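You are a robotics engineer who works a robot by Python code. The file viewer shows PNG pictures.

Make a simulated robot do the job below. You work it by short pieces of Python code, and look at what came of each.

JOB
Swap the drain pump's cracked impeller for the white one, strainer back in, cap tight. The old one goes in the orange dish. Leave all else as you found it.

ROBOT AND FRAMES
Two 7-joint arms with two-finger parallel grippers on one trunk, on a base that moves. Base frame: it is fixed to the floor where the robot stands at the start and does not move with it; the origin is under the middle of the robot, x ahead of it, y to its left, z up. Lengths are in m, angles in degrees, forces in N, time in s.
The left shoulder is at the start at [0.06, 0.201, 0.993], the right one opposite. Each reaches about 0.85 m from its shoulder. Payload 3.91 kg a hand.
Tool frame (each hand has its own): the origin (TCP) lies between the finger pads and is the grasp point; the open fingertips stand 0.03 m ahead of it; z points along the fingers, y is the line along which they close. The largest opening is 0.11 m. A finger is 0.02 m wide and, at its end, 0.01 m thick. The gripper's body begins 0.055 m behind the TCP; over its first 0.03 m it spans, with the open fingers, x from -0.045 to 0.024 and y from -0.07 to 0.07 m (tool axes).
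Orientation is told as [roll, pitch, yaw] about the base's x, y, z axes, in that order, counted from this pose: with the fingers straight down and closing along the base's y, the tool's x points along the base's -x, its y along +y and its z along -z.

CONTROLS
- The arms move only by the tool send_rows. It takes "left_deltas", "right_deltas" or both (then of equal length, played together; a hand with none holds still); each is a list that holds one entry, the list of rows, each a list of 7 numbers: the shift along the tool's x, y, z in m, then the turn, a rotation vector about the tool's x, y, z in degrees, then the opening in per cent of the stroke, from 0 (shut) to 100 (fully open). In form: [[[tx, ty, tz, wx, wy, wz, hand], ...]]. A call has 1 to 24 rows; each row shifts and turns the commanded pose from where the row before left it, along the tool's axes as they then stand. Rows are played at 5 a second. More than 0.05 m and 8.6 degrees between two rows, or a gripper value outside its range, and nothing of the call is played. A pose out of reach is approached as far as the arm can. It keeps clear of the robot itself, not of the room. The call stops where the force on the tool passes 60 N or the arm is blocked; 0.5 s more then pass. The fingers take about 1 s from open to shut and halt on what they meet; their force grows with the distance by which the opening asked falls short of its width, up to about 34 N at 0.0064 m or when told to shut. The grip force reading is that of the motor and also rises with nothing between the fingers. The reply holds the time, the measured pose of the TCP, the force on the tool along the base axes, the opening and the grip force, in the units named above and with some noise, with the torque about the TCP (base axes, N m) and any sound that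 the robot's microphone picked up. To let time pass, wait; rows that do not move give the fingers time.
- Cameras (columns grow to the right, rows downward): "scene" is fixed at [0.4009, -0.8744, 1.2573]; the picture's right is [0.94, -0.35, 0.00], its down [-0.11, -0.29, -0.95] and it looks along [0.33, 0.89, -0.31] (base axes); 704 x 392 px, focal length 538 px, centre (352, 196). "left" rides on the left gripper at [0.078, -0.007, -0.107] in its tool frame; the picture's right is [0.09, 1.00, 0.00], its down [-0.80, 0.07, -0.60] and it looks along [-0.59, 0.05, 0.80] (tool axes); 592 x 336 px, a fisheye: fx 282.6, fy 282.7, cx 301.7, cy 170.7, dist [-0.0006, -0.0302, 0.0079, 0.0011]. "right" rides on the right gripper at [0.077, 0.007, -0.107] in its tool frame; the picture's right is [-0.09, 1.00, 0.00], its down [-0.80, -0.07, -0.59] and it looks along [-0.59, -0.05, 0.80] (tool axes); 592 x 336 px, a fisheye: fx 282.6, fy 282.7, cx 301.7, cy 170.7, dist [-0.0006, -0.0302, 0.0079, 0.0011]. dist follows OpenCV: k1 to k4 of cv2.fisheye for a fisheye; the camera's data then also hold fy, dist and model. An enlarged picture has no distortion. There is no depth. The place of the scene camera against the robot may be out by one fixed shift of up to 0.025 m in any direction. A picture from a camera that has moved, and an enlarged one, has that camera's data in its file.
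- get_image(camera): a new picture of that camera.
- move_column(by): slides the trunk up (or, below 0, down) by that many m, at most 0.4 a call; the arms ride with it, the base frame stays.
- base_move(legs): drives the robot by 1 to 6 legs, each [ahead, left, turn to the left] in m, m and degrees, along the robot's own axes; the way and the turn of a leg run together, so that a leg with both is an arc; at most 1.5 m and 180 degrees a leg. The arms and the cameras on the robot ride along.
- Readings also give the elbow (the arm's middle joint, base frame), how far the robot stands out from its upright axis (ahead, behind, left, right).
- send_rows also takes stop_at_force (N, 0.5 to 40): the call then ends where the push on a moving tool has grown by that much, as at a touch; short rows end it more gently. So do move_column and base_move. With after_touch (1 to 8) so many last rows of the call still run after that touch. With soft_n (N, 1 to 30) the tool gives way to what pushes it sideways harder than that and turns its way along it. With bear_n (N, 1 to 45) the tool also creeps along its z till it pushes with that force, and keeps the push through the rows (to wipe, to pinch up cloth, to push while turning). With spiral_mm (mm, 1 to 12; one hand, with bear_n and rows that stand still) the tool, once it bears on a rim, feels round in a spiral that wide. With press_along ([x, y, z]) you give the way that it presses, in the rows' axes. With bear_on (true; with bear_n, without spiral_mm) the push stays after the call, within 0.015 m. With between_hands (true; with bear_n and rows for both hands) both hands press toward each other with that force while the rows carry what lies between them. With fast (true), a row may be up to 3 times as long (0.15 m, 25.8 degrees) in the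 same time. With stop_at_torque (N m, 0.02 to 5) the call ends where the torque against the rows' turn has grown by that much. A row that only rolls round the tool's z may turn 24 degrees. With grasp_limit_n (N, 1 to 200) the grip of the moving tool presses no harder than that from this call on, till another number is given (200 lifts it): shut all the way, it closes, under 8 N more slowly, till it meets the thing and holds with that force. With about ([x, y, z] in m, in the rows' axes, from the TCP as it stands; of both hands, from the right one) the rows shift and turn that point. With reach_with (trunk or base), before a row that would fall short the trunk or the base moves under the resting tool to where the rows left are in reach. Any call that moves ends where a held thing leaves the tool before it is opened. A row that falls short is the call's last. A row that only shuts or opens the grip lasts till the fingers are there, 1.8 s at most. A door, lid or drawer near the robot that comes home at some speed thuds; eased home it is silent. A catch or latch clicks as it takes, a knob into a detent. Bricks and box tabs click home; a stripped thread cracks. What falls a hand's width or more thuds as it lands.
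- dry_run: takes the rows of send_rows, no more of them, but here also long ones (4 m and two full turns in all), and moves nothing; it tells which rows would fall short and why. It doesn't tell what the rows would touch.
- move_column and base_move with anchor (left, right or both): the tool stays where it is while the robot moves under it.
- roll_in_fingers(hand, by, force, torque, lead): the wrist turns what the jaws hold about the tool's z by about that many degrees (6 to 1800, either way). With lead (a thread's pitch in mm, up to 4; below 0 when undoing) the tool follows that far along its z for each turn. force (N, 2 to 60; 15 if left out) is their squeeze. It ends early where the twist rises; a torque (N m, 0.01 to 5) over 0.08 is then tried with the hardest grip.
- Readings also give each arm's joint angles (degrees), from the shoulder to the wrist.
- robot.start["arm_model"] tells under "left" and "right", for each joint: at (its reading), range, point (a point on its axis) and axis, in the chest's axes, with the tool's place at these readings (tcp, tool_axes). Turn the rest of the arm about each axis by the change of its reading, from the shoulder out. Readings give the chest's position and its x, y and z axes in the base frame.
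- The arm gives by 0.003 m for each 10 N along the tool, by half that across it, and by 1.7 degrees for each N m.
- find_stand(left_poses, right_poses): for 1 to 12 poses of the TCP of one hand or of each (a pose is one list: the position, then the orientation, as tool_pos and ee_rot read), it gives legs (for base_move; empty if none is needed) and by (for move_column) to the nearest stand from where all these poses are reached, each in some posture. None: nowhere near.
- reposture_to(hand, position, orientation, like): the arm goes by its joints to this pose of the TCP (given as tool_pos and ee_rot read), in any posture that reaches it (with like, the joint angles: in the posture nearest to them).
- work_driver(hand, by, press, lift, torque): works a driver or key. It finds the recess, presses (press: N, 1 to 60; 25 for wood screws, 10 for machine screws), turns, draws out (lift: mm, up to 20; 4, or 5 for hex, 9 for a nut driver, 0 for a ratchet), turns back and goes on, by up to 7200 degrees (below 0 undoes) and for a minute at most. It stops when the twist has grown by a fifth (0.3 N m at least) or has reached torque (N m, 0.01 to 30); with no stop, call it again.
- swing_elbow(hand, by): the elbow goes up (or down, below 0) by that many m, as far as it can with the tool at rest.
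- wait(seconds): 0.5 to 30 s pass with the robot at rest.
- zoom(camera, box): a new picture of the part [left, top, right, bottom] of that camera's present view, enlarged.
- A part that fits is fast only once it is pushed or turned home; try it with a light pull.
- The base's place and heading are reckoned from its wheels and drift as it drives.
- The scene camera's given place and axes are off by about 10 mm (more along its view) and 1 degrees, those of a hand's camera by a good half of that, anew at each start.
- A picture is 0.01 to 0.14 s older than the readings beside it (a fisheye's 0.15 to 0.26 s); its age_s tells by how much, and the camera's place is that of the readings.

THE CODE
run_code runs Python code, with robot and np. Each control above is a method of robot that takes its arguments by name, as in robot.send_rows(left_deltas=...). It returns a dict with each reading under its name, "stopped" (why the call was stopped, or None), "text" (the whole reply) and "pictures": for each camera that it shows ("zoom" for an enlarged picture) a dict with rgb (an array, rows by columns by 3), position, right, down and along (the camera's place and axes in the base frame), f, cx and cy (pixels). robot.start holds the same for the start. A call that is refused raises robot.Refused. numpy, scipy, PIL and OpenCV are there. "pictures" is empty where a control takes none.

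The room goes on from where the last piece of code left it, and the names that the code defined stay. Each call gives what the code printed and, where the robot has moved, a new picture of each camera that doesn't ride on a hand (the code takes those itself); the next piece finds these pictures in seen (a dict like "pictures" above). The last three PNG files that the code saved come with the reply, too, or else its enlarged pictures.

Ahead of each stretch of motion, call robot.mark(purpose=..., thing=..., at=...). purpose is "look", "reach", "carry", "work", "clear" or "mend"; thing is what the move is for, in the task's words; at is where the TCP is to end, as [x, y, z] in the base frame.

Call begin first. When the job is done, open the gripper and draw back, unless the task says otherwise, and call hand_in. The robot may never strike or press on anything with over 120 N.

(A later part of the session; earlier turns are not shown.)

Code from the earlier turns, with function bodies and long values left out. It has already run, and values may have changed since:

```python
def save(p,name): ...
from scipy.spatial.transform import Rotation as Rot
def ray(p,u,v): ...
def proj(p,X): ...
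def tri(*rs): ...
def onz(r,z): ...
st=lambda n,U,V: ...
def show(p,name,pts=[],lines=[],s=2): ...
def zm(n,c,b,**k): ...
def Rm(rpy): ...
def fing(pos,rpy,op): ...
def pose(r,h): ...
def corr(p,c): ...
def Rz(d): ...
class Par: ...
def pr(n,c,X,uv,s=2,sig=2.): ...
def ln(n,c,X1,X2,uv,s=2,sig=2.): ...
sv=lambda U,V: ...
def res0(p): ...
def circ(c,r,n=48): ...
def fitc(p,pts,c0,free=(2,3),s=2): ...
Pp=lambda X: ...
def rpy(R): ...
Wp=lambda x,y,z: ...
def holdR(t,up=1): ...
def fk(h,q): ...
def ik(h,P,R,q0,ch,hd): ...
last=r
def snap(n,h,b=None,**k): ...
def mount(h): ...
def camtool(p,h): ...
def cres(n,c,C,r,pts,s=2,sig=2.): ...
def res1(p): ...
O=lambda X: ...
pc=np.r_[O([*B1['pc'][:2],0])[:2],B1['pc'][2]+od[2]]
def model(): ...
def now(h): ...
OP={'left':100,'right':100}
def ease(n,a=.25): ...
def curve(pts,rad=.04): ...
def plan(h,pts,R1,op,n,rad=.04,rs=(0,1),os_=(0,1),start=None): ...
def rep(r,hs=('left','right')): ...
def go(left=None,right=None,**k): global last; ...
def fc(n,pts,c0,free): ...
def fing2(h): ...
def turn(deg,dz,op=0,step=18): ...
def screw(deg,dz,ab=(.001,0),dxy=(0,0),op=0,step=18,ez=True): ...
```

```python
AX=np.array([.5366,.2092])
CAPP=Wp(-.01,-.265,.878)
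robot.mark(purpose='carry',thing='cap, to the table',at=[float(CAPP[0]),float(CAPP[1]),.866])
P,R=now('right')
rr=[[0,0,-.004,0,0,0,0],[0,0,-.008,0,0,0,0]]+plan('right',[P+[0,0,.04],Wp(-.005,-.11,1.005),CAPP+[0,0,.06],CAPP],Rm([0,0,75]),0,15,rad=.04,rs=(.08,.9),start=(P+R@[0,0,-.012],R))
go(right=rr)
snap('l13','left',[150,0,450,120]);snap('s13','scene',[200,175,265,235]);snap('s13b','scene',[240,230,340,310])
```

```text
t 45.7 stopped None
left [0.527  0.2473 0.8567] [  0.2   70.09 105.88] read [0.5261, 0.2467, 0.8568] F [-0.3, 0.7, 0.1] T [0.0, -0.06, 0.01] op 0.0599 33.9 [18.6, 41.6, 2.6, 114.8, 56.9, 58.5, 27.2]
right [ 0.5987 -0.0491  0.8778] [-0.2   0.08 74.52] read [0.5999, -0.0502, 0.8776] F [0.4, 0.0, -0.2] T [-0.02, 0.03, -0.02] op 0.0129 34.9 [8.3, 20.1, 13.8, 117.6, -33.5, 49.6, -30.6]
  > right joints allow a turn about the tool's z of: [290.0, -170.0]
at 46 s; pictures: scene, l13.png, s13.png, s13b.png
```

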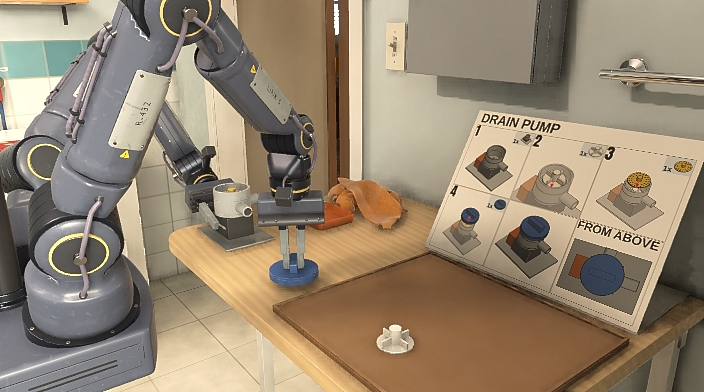

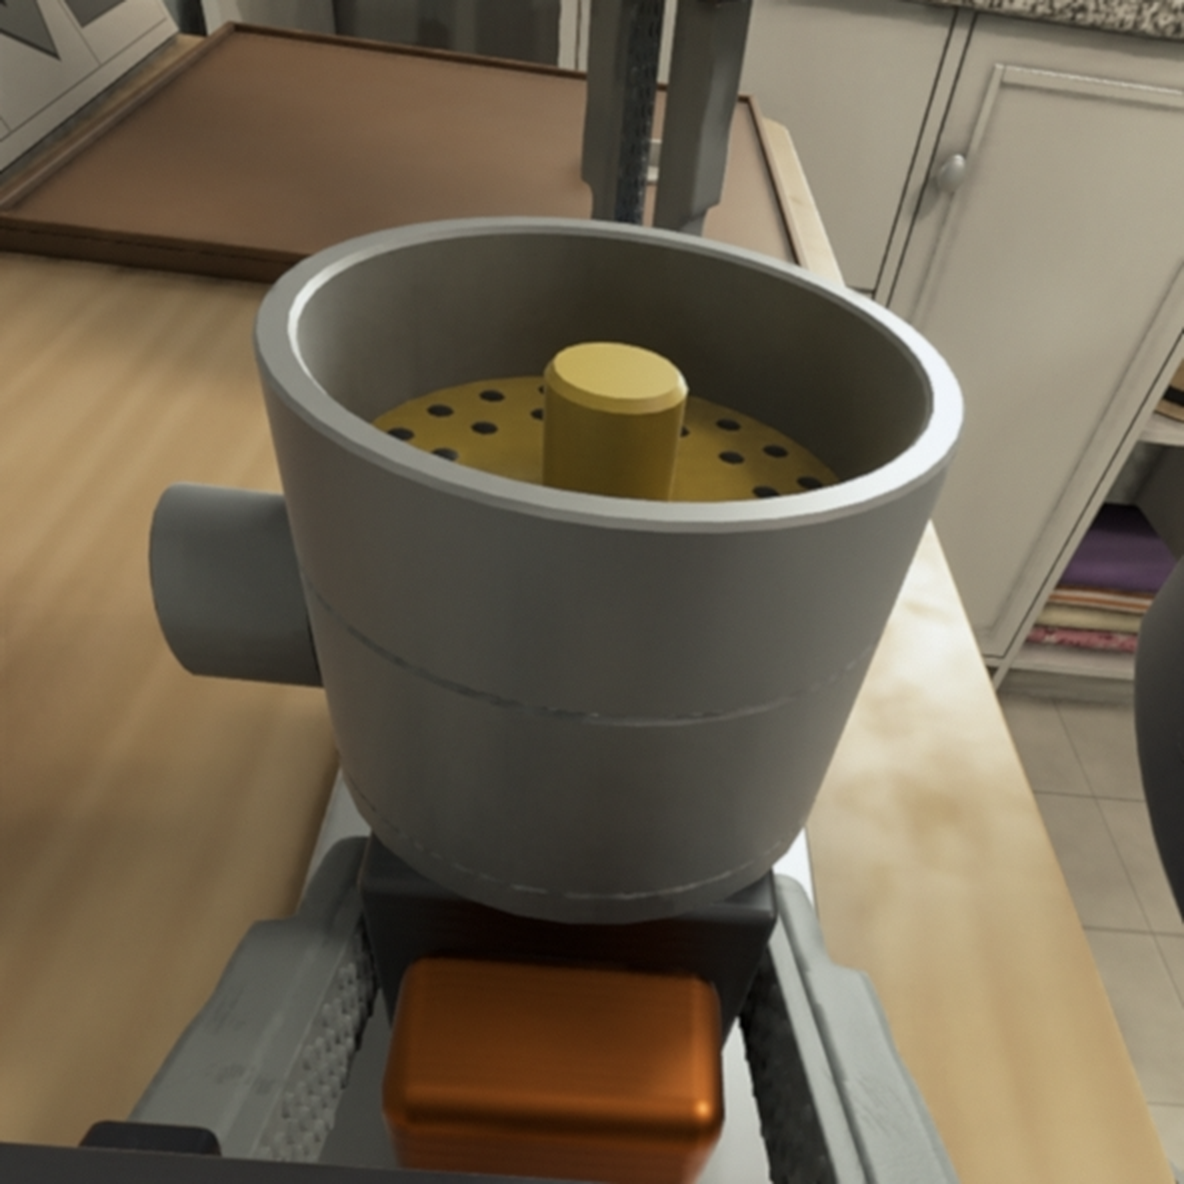

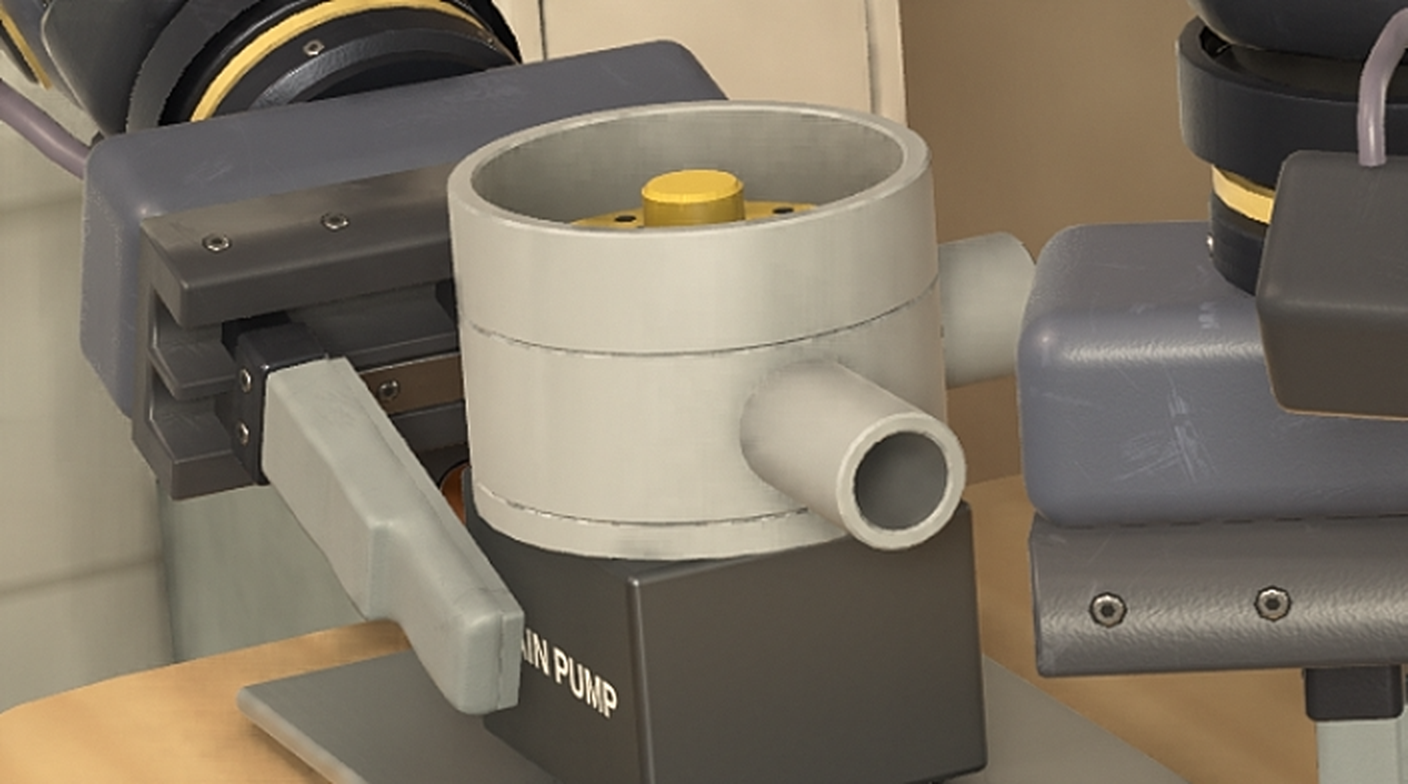

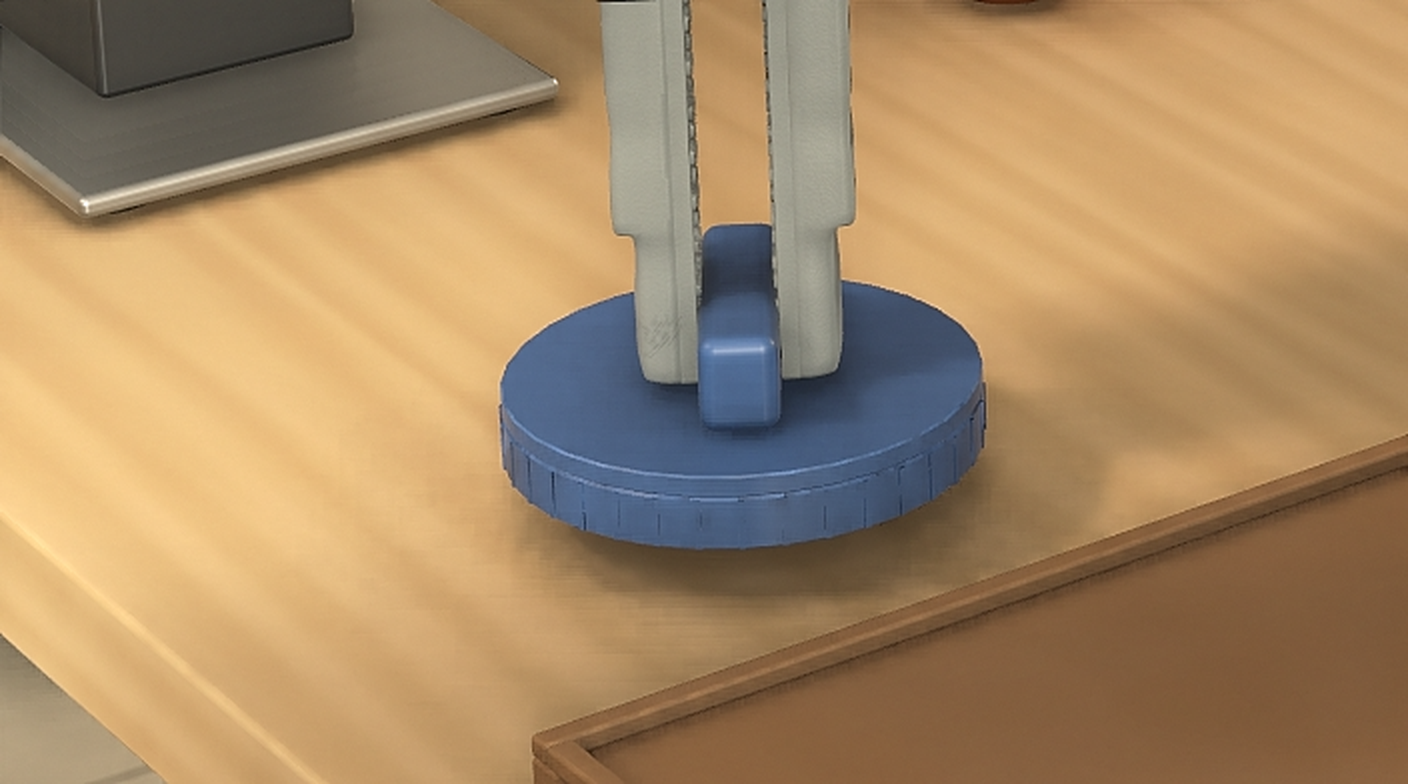

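```python
go(right=[[0,0,d,0,0,0,0] for d in [.004,.003,.002]+[.0012]*8],stop_at_force=3)
CAPT=(np.array(last['right_tool_pos'])+now('right')[0])/2
rimL=[(256,325),(300,265),(400,230),(520,217),(700,236),(850,285),(940,355),(962,410),(930,470),(840,508),(720,522),(560,514),(400,470),(290,400)]
c=fc('l13',rimL,[*AX,.927,.0385],(0,1,2))
fc('l13',[(298,328),(340,278),(430,243),(540,234),(700,252),(830,298),(910,358),(932,410),(900,455),(820,488),(700,502),(560,488),(420,446),(330,388)],c,(3,))
k=fc('l13',[(552,368),(575,346),(610,342),(660,356),(680,378),(660,396),(620,399),(575,388)],[c[0],c[1],.922,.006],(2,3))
fc('l13',[(375,420),(440,388),(520,376),(700,400),(790,440),(838,480)],[c[0],c[1],.91,.0335],(2,))
c=fc('s13',[(448,185),(500,140),(600,110),(720,101),(850,110),(915,135),(932,160),(880,205),(780,228),(660,236),(540,228),(470,210)],[.539,.2095,.927,.0385],(0,2,3))
fc('s13',[(645,186),(690,171),(738,181),(695,197)],[c[0],c[1],.922,.006],(2,3))
```

```text
t 47.8 stopped stopped in row 8 (right hand): the force on the tool changed by as much as was asked; the commanded pose now lies on the row's line, as far along as the tool got
left [0.527  0.2473 0.8567] [  0.2   70.09 105.88] read [0.5261, 0.2467, 0.8568] F [0.2, 1.6, -0.5] T [0.04, -0.08, 0.0] op 0.0599 33.9 [18.6, 41.6, 2.6, 114.8, 56.9, 58.5, 27.2]
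right [ 0.5976 -0.0488  0.8673] [-0.3   0.05 74.53] read [0.5993, -0.0487, 0.8659] F [0.5, -0.6, -0.8] T [-0.01, 0.0, -0.02] op 0.0129 34.4 [8.3, 21.5, 13.0, 118.3, -34.8, 47.5, -29.7]
  > right joints allow a turn about the tool's z of: [290.0, -170.0]
  > stopped in row 8 (right hand): the force on the tool changed by as much as was asked; the commanded pose now lies on the row's line, as far along as the tool got
l13 [0.5385 0.2063 0.9263 0.0385] pump [-0.0016 -0.0029  0.9263] tool [0.0799 0.0001 0.0163] rms 2.3
l13 [0.5385 0.2063 0.9263 0.0344] pump [-0.0016 -0.0029  0.9263] tool [0.0799 0.0001 0.0163] rms 4.2
l13 [0.5385 0.2063 0.9233 0.0074] pump [-0.0016 -0.0029  0.9233] tool [0.0771 0.0001 0.0173] rms 0.6
l13 [0.5385 0.2063 0.91   0.0335] pump [-0.0016 -0.0029  0.91  ] tool [0.0646 0.0001 0.0219] rms 1.3
s13 [0.5397 0.2095 0.9259 0.0381] pump [ 0.0004 -0.0001  0.9259] tool  rms 2.4
s13 [0.5397 0.2095 0.9232 0.0073] pump [ 0.0004 -0.0001  0.9232] tool  rms 1.2
at 48 s; pictures: scene
```

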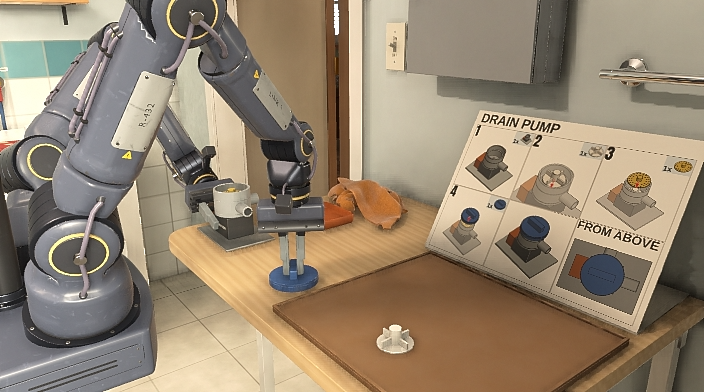

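```python
def here(h='right'):
    P,R=now(h);P2,R2=pose(last,h);return (P+P2)/2,Rot.from_matrix([R,R2]).mean().as_matrix()
snap('r14','right',[200,60,400,230])
robot.mark(purpose='clear',thing='cap',at=[float(x) for x in CAPT+[0,0,.03]])
go(right=[[0,0,0,0,0,0,28]])
robot.mark(purpose='reach',thing='strainer',at=[float(AX[0]),float(AX[1]),.942])
P,R=here();RD=Rm([0,0,15.5])
go(right=plan('right',[P+[0,0,.06],Wp(-.005,-.13,.995),[*AX,1.0],[*AX,.968]],RD,28,14,rad=.05,rs=(.1,.85),start=(P,R)))
snap('l15','left',[150,0,450,120]);snap('r15','right',[200,60,400,230])
```

```text
t 48.6 stopped None
left [0.527  0.2473 0.8567] [  0.2   70.09 105.88] read [0.5261, 0.2467, 0.8568] F [-0.3, 2.3, -0.9] T [0.03, 0.0, -0.02] op 0.0599 33.6 [18.6, 41.6, 2.6, 114.8, 56.9, 58.5, 27.2]
right [ 0.5991 -0.0516  0.8654] [-0.13  0.12 74.7 ] read [0.5994, -0.0501, 0.866] F [0.0, 0.3, 0.4] T [-0.01, 0.02, 0.02] op 0.0306 0.0 [8.4, 21.6, 13.0, 118.2, -34.8, 47.5, -29.8]
  > right joints allow a turn about the tool's z of: [290.0, -170.0]
t 51.9 stopped None
left [0.527  0.2473 0.8567] [  0.19  70.03 105.87] read [0.5261, 0.2467, 0.8569] F [0.2, 1.0, 0.2] T [0.06, -0.05, 0.02] op 0.0599 33.9 [18.5, 41.6, 2.6, 114.9, 56.9, 58.4, 27.2]
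right [0.5367 0.2092 0.9689] [ 0.18 -0.03 15.54] read [0.5374, 0.208, 0.9696] F [0.8, -0.8, -0.3] T [0.02, -0.01, 0.0] op 0.0306 0.0 [-31.6, 37.0, 14.7, 90.8, -24.5, 69.5, 56.6]
  > right joints allow a turn about the tool's z of: [180.0, -260.0]
at 52 s; pictures: scene, r14.png, l15.png, r15.png
```

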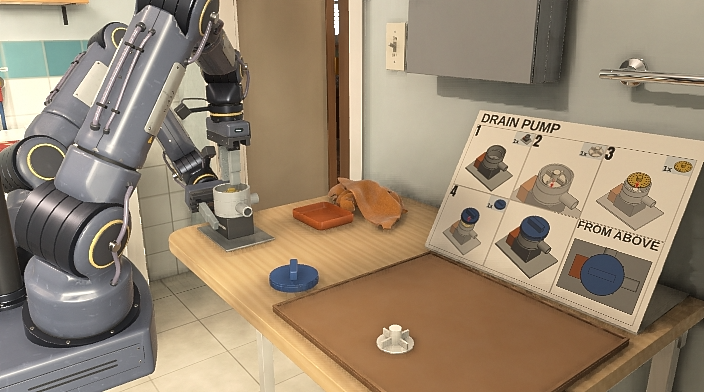

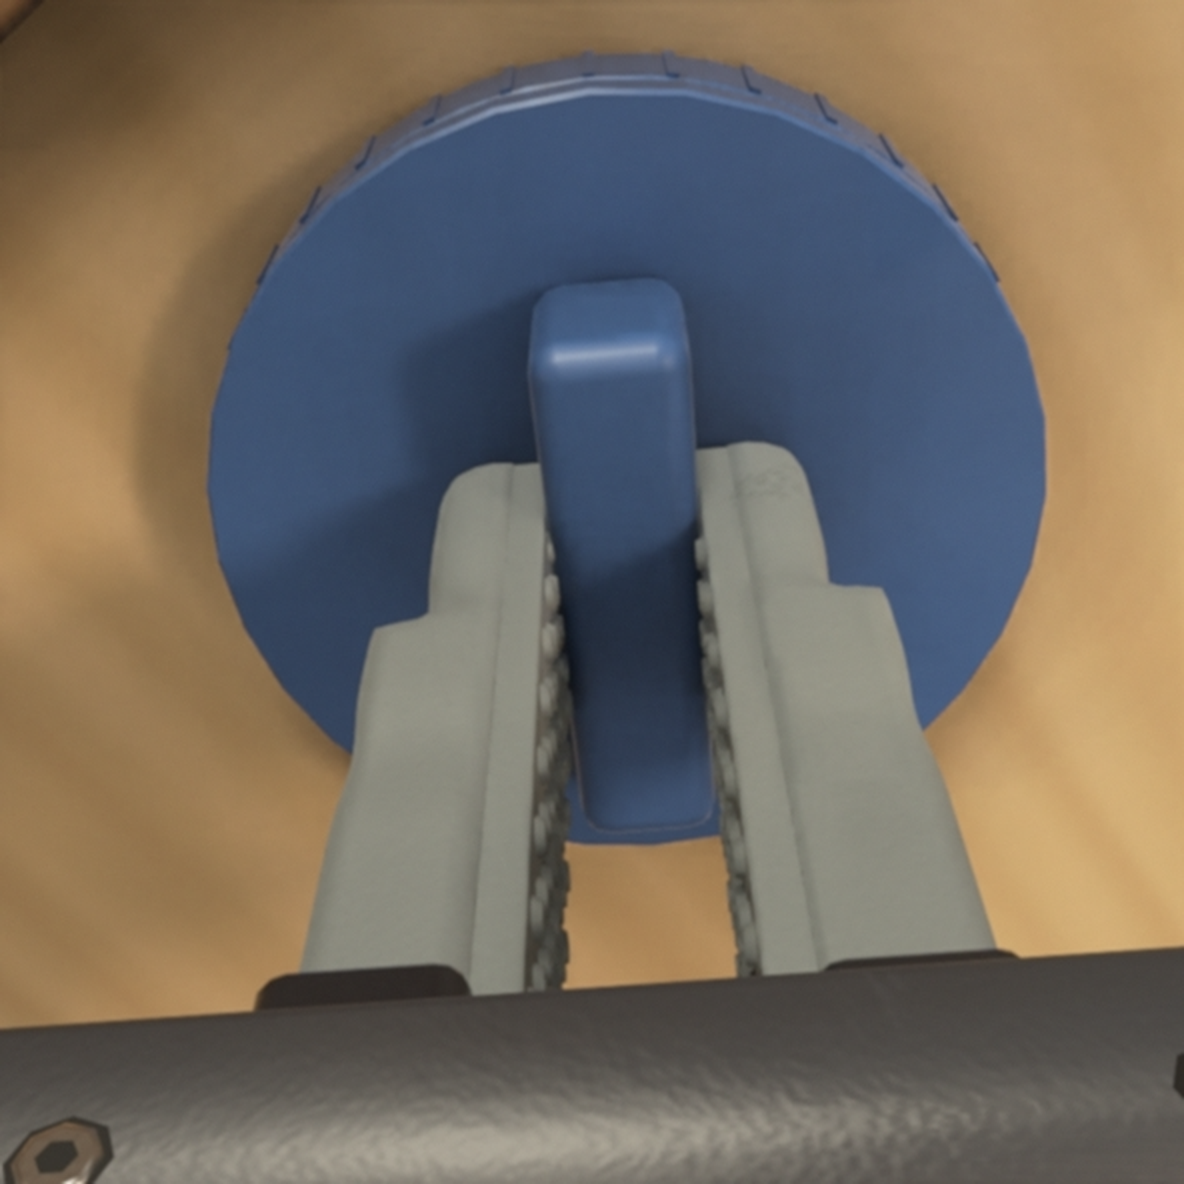

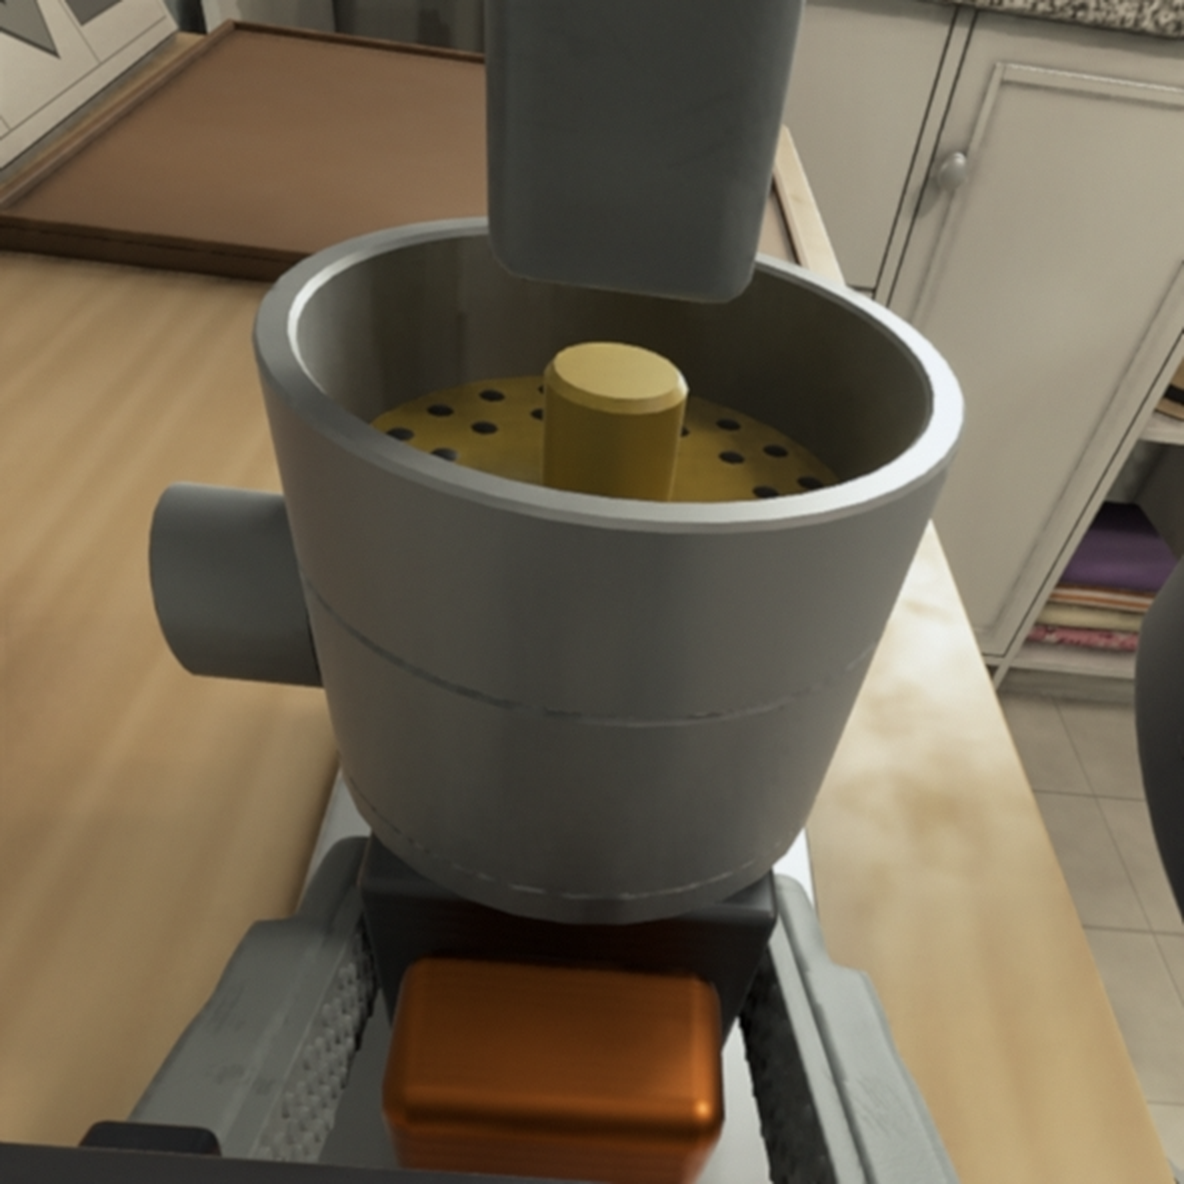

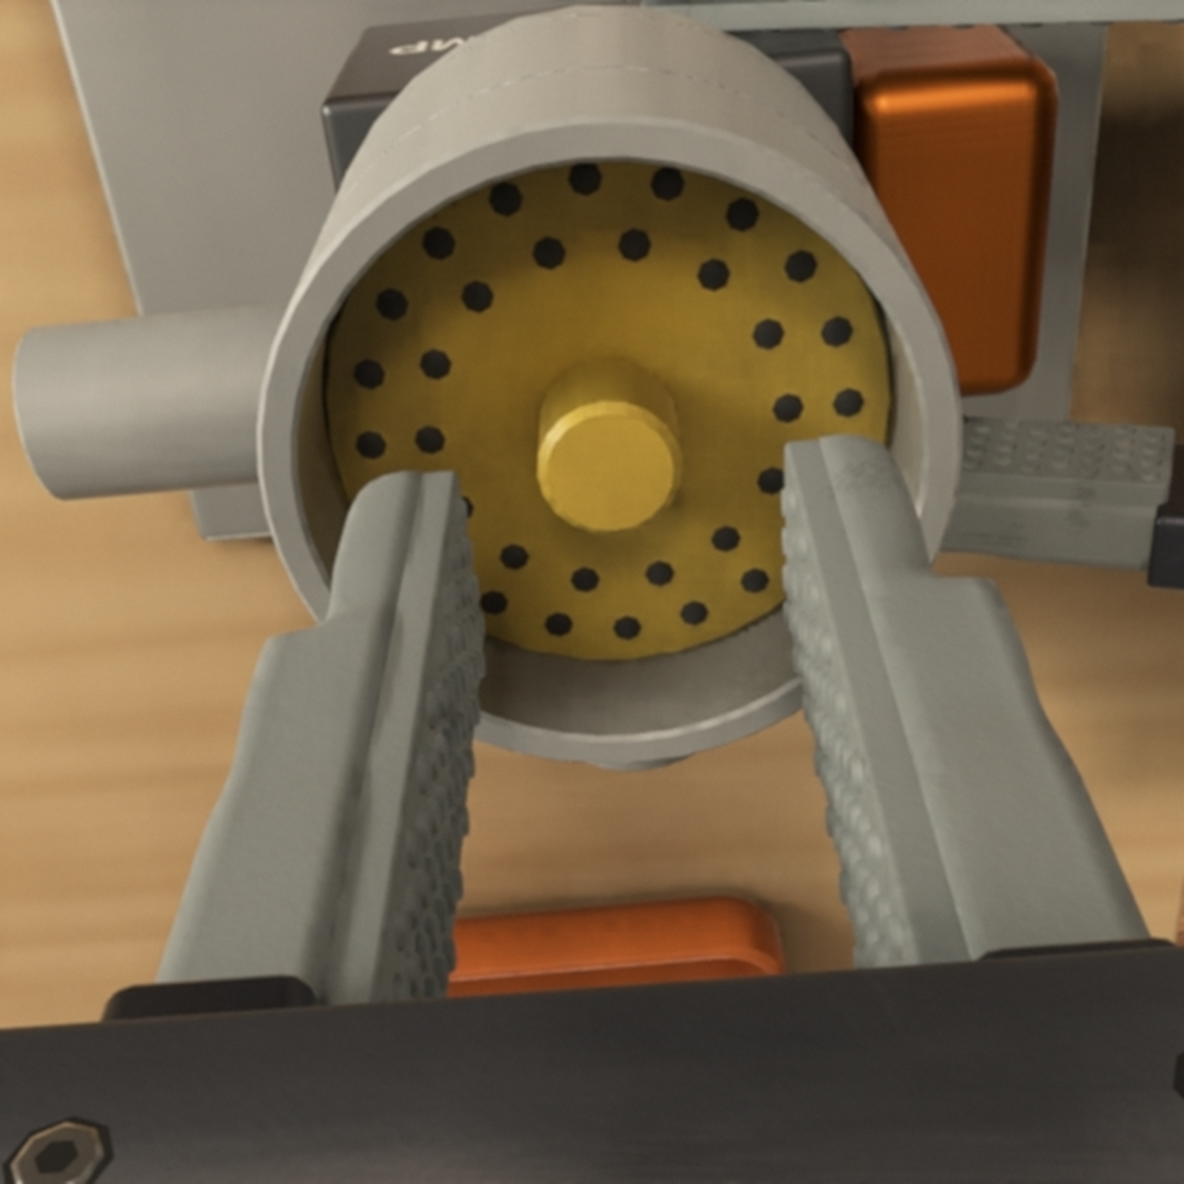

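```python
c=fc('r15',[(259,430),(290,310),(370,205),(480,140),(610,117),(740,140),(860,215),(935,320),(961,440),(940,550),(780,720),(620,762),(500,747),(310,610),(270,520)],[*AX,.9263,.0383],(0,1,2))
fc('r15',[(547,470),(565,430),(610,414),(655,430),(673,470),(655,512),(610,529),(565,512)],[*c[:2],c[2]-.003,.007],(0,1,3))
fc('r15',[(328,400),(345,310),(338,470),(500,643),(620,660),(740,630),(885,430),(885,350)],[*c[:2],.91,.033],(2,3))
r12p=[(208,480),(230,345),(305,225),(440,130),(600,95),(750,106),(890,175),(995,285),(1044,420),(1035,560),(965,690),(660,843),(330,735),(245,625)]
fc('r12',r12p,[*pc[:2],.9305,.0427],(0,1,2))
```

```text
r15 [0.5381 0.208  0.9238 0.0383] pump [-0.0015 -0.0012  0.9238] tool [-0.001  -0.0017  0.0451] rms 1.0
r15 [0.5382 0.208  0.9208 0.0071] pump [-0.0014 -0.0012  0.9208] tool [-0.0011 -0.0017  0.0481] rms 0.4
r15 [0.5381 0.208  0.9091 0.0329] pump [-0.0015 -0.0012  0.9091] tool [-0.001  -0.0017  0.0598] rms 0.9
r12 [0.536  0.2098 0.9395 0.0427] pump [-0.003   0.0011  0.9395] tool [-0.0004 -0.0001  0.0329] rms 2.5
at 52 s; pictures: none, as the robot has not moved
```

```python
def rel(d,op,n,yaw=0,lead=2.):
    d=np.array(d,float);u=np.r_[0,ease(n)];w=np.minimum(1,u*lead);o0=OP['right'];rows=[]
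    for i in range(n):
        s=Rz(-yaw*w[i])@np.array([d[0]*(w[i+1]-w[i]),d[1]*(w[i+1]-w[i]),d[2]*(u[i+1]-u[i])])
        rows.append([*map(float,s),0,0,float(yaw*(w[i+1]-w[i])),float(o0+(op-o0)*w[i+1])])
    return rows
go(right=rel([-.0003,-.0017,.0265],28,4)+[[0,0,0,0,0,0,0]])
STR0=here()
snap('l16','left',[150,0,450,120]);snap('r16','right',[200,60,400,230])
```

```text
t 53.6 stopped None
left [0.527  0.2473 0.8567] [  0.19  70.03 105.87] read [0.5261, 0.2467, 0.8569] F [0.9, 0.2, -0.3] T [0.05, -0.01, 0.0] op 0.0599 34.6 [18.5, 41.6, 2.6, 114.9, 56.9, 58.4, 27.2]
right [0.5361 0.2081 0.9408] [ 0.09  0.03 15.56] read [0.5377, 0.2078, 0.9433] F [-0.3, 0.4, 0.2] T [0.03, 0.02, 0.01] op 0.0141 34.0 [-31.1, 38.8, 13.8, 93.3, -25.5, 65.3, 57.1]
  > right joints allow a turn about the tool's z of: [180.0, -260.0]
at 54 s; pictures: scene, l16.png, r16.png
```

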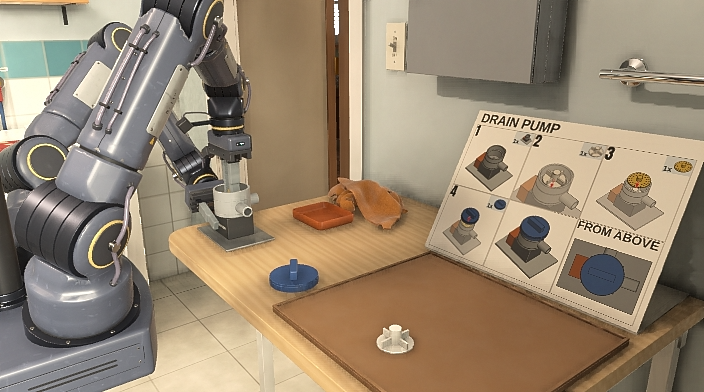

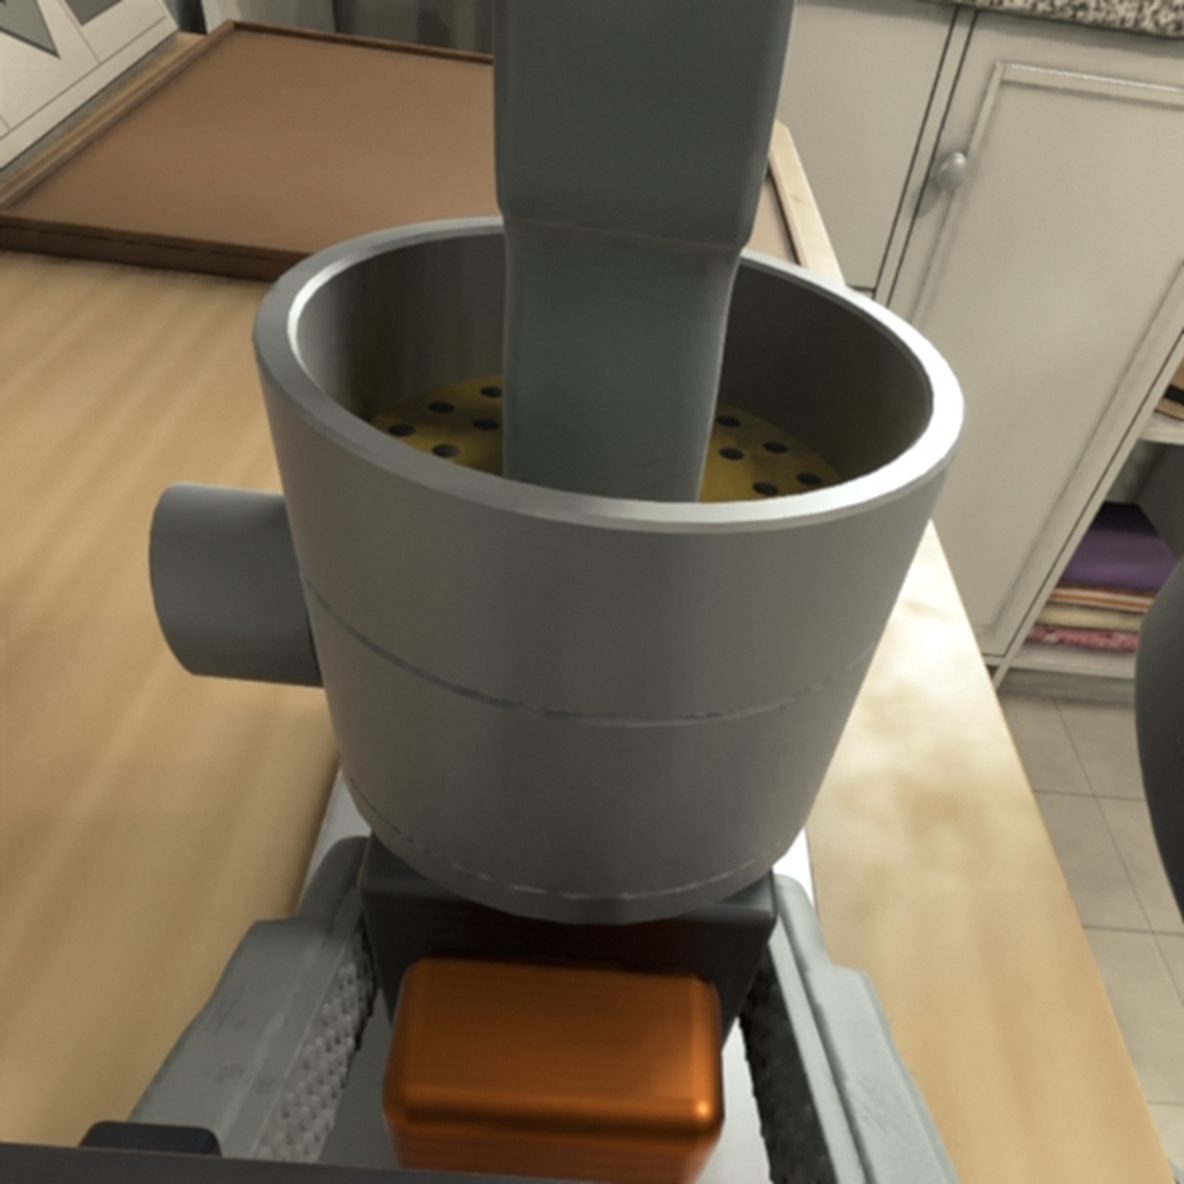

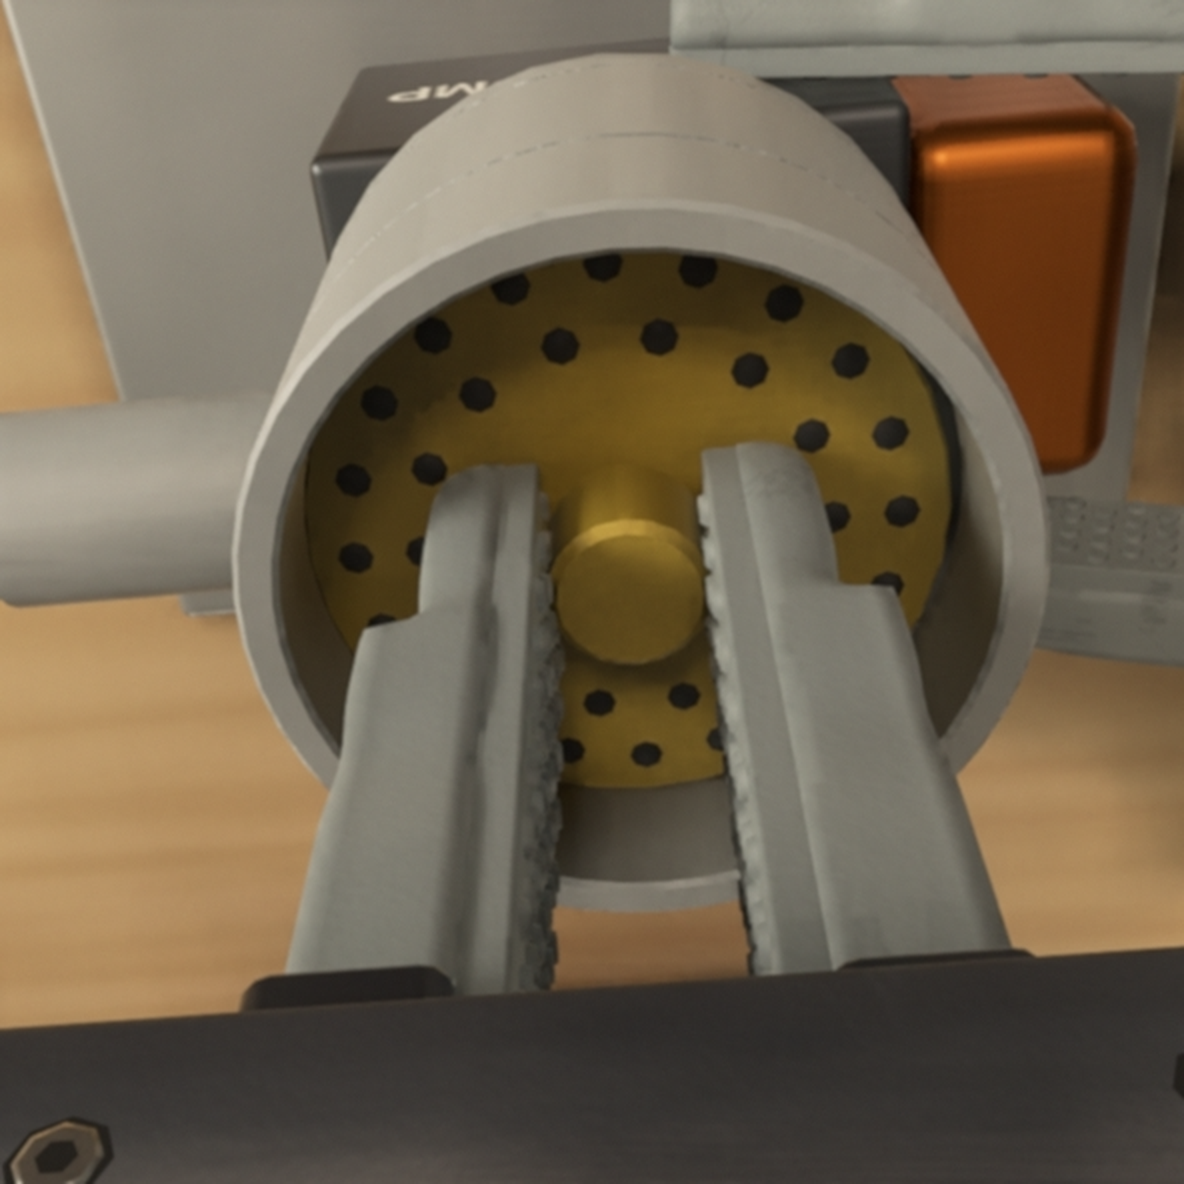

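```python
STP=Wp(-.01,-.168,.866)
robot.mark(purpose='carry',thing='strainer, to the table',at=[float(STP[0]),float(STP[1]),.855])
P,R=here();P1=P+R@[0,.0007,-.017]
rr=[[0,.0007,-.002,0,0,0,0],[0,0,-.005,0,0,0,0],[0,0,-.01,0,0,0,0]]+plan('right',[P1+[0,0,.035],Wp(-.008,-.15,.99),STP+[0,0,.05],STP],RD,0,13,rad=.035,start=(P1,R))
go(right=rr)
snap('l17','left',[150,0,450,120]);snap('s17','scene',[200,170,330,300])
```

```text
t 57.1 stopped None
left [0.527  0.2473 0.8568] [  0.19  70.05 105.86] read [0.5261, 0.2467, 0.8569] F [-0.8, 2.1, 0.9] T [0.07, 0.0, -0.02] op 0.0599 34.0 [18.6, 41.6, 2.6, 114.9, 56.9, 58.4, 27.1]
right [0.5755 0.0455 0.8661] [ 0.09  0.14 15.59] read [0.575, 0.0448, 0.8658] F [0.9, 0.0, -0.2] T [-0.01, 0.03, 0.0] op 0.0141 34.2 [-12.1, 28.6, 7.2, 115.5, -31.2, 47.2, 42.3]
  > right joints allow a turn about the tool's z of: [210.0, -240.0]
at 57 s; pictures: scene, l17.png, s17.png
```

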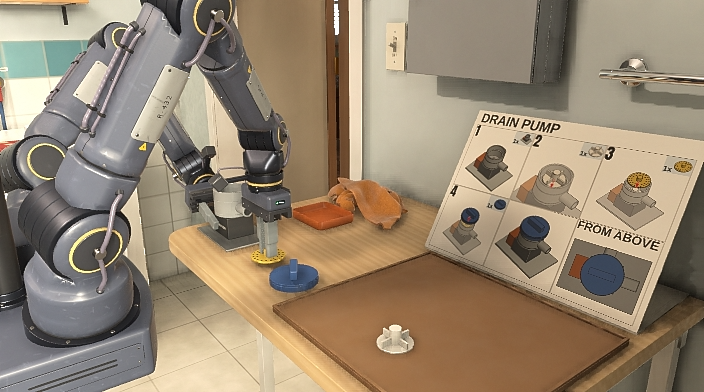

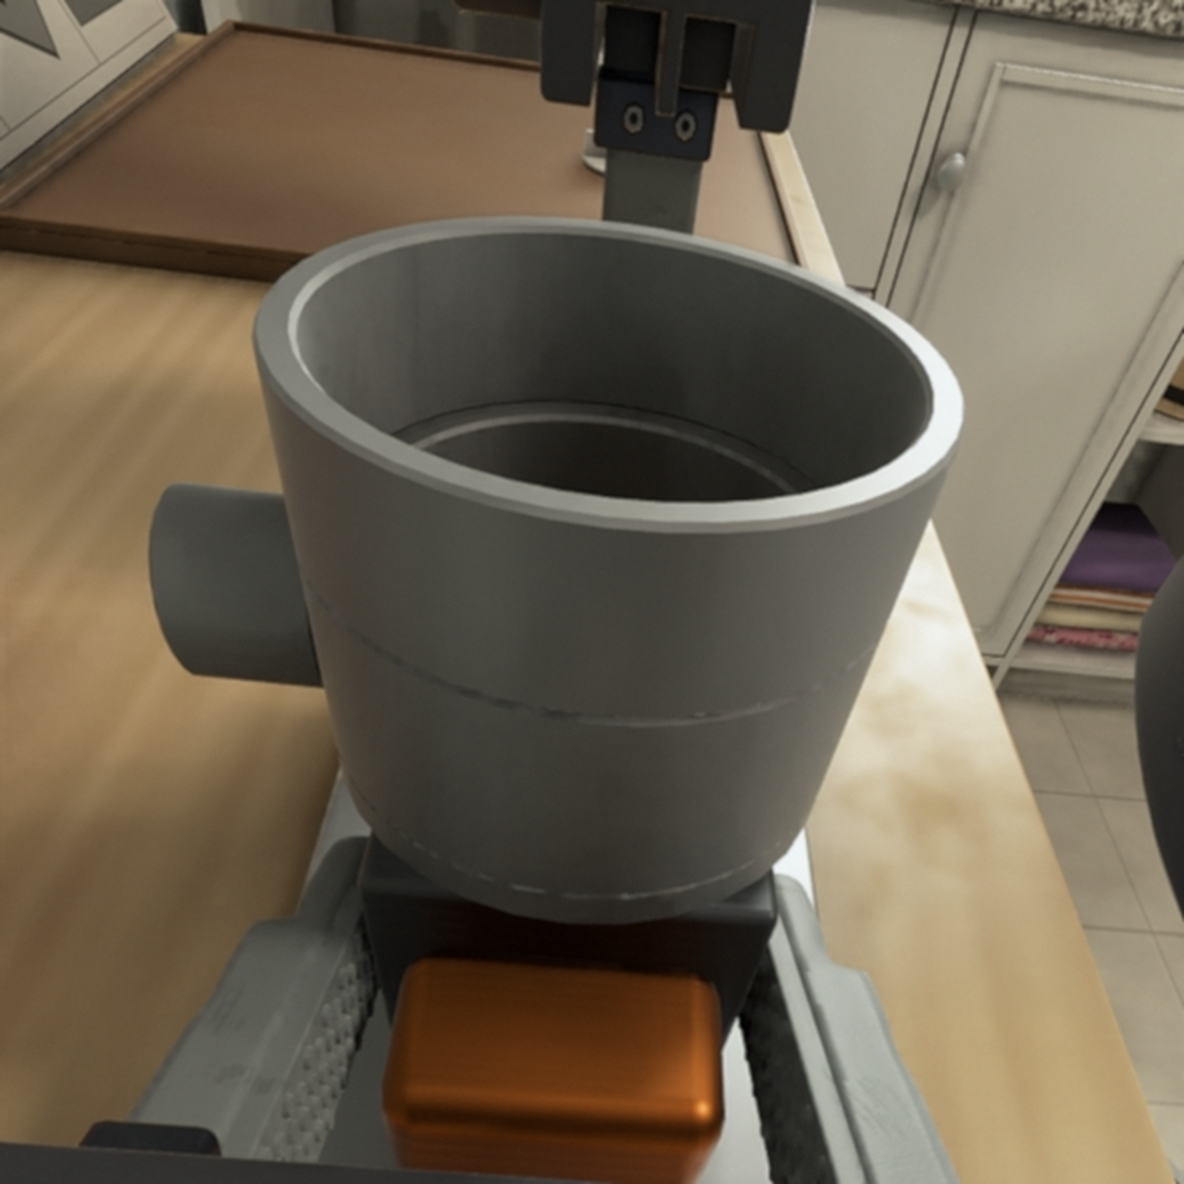

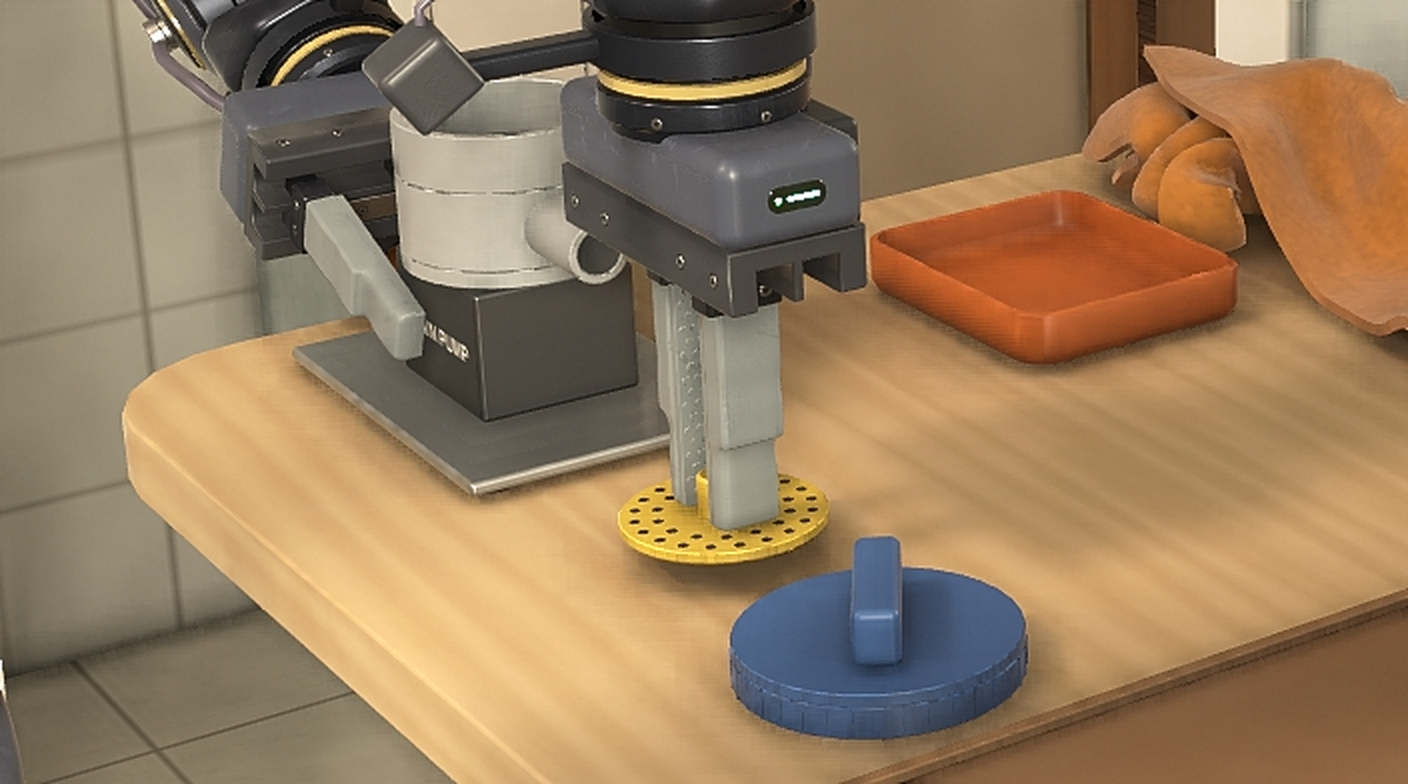

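```python
go(right=[[0,0,d,0,0,0,0] for d in [.003,.003]+[.0012]*8],stop_at_force=3)
STT=here();snap('r18','right',[200,60,400,230])
assert last['stopped'] and STT[0][2]<.860
robot.mark(purpose='clear',thing='strainer',at=[float(x) for x in STT[0]+[0,0,.03]])
go(right=[[0,0,0,0,0,0,24]]);STT2=here()
AX=np.array([.5370,.2086])
robot.mark(purpose='reach',thing='cracked impeller',at=[float(AX[0]),float(AX[1]),.924])
P,R=here()
go(right=plan('right',[P+[0,0,.07],Wp(-.006,-.11,.995),[*AX,1.0],[*AX,.968]],RD,24,12,rad=.05,start=(P,R)))
snap('l19','left',[150,0,450,120]);snap('r19','right',[240,60,370,190])
```

```text
t 59.4 stopped stopped in row 9 (right hand): the force on the tool changed by as much as was asked; the commanded pose now lies on the row's line, as far along as the tool got
left [0.527  0.2473 0.8568] [  0.19  70.05 105.86] read [0.5261, 0.2467, 0.8569] F [-0.2, 1.7, -0.5] T [0.02, -0.06, 0.05] op 0.0599 33.9 [18.6, 41.6, 2.6, 114.9, 56.9, 58.4, 27.1]
right [0.5742 0.0467 0.8538] [ 0.17  0.13 15.51] read [0.5748, 0.0462, 0.8542] F [0.3, -0.1, 2.0] T [-0.03, 0.02, -0.03] op 0.0141 33.7 [-12.1, 30.2, 6.4, 116.0, -32.2, 45.0, 43.0]
  > right joints allow a turn about the tool's z of: [210.0, -240.0]
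  > stopped in row 9 (right hand): the force on the tool changed by as much as was asked; the commanded pose now lies on the row's line, as far along as the tool got
t 60.3 stopped None
left [0.527  0.2473 0.8568] [  0.19  70.05 105.86] read [0.5261, 0.2467, 0.8569] F [0.4, 1.7, -0.1] T [0.06, 0.03, -0.06] op 0.0599 33.7 [18.6, 41.6, 2.6, 114.9, 56.9, 58.4, 27.1]
right [0.5737 0.0465 0.8536] [ 0.15  0.2  15.51] read [0.5743, 0.0459, 0.8539] F [-1.0, -0.1, -0.1] T [-0.01, -0.04, 0.0] op 0.0264 0.1 [-12.1, 30.1, 6.4, 116.1, -32.2, 45.0, 43.0]
  > right joints allow a turn about the tool's z of: [210.0, -240.0]
t 63.0 stopped None
left [0.527  0.2473 0.8567] [  0.18  70.02 105.87] read [0.5261, 0.2467, 0.8569] F [-0.2, 0.4, -0.3] T [0.08, 0.03, -0.05] op 0.0599 33.7 [18.5, 41.6, 2.6, 114.9, 56.9, 58.4, 27.1]
right [0.5358 0.2084 0.9684] [-0.08 -0.38 15.5 ] read [0.5361, 0.2094, 0.9695] F [0.1, -0.1, -0.3] T [0.01, 0.01, -0.01] op 0.0264 0.1 [-32.4, 36.8, 13.8, 91.3, -24.5, 69.0, 56.6]
  > right joints allow a turn about the tool's z of: [180.0, -260.0]
at 63 s; pictures: scene, r18.png, l19.png, r19.png
```

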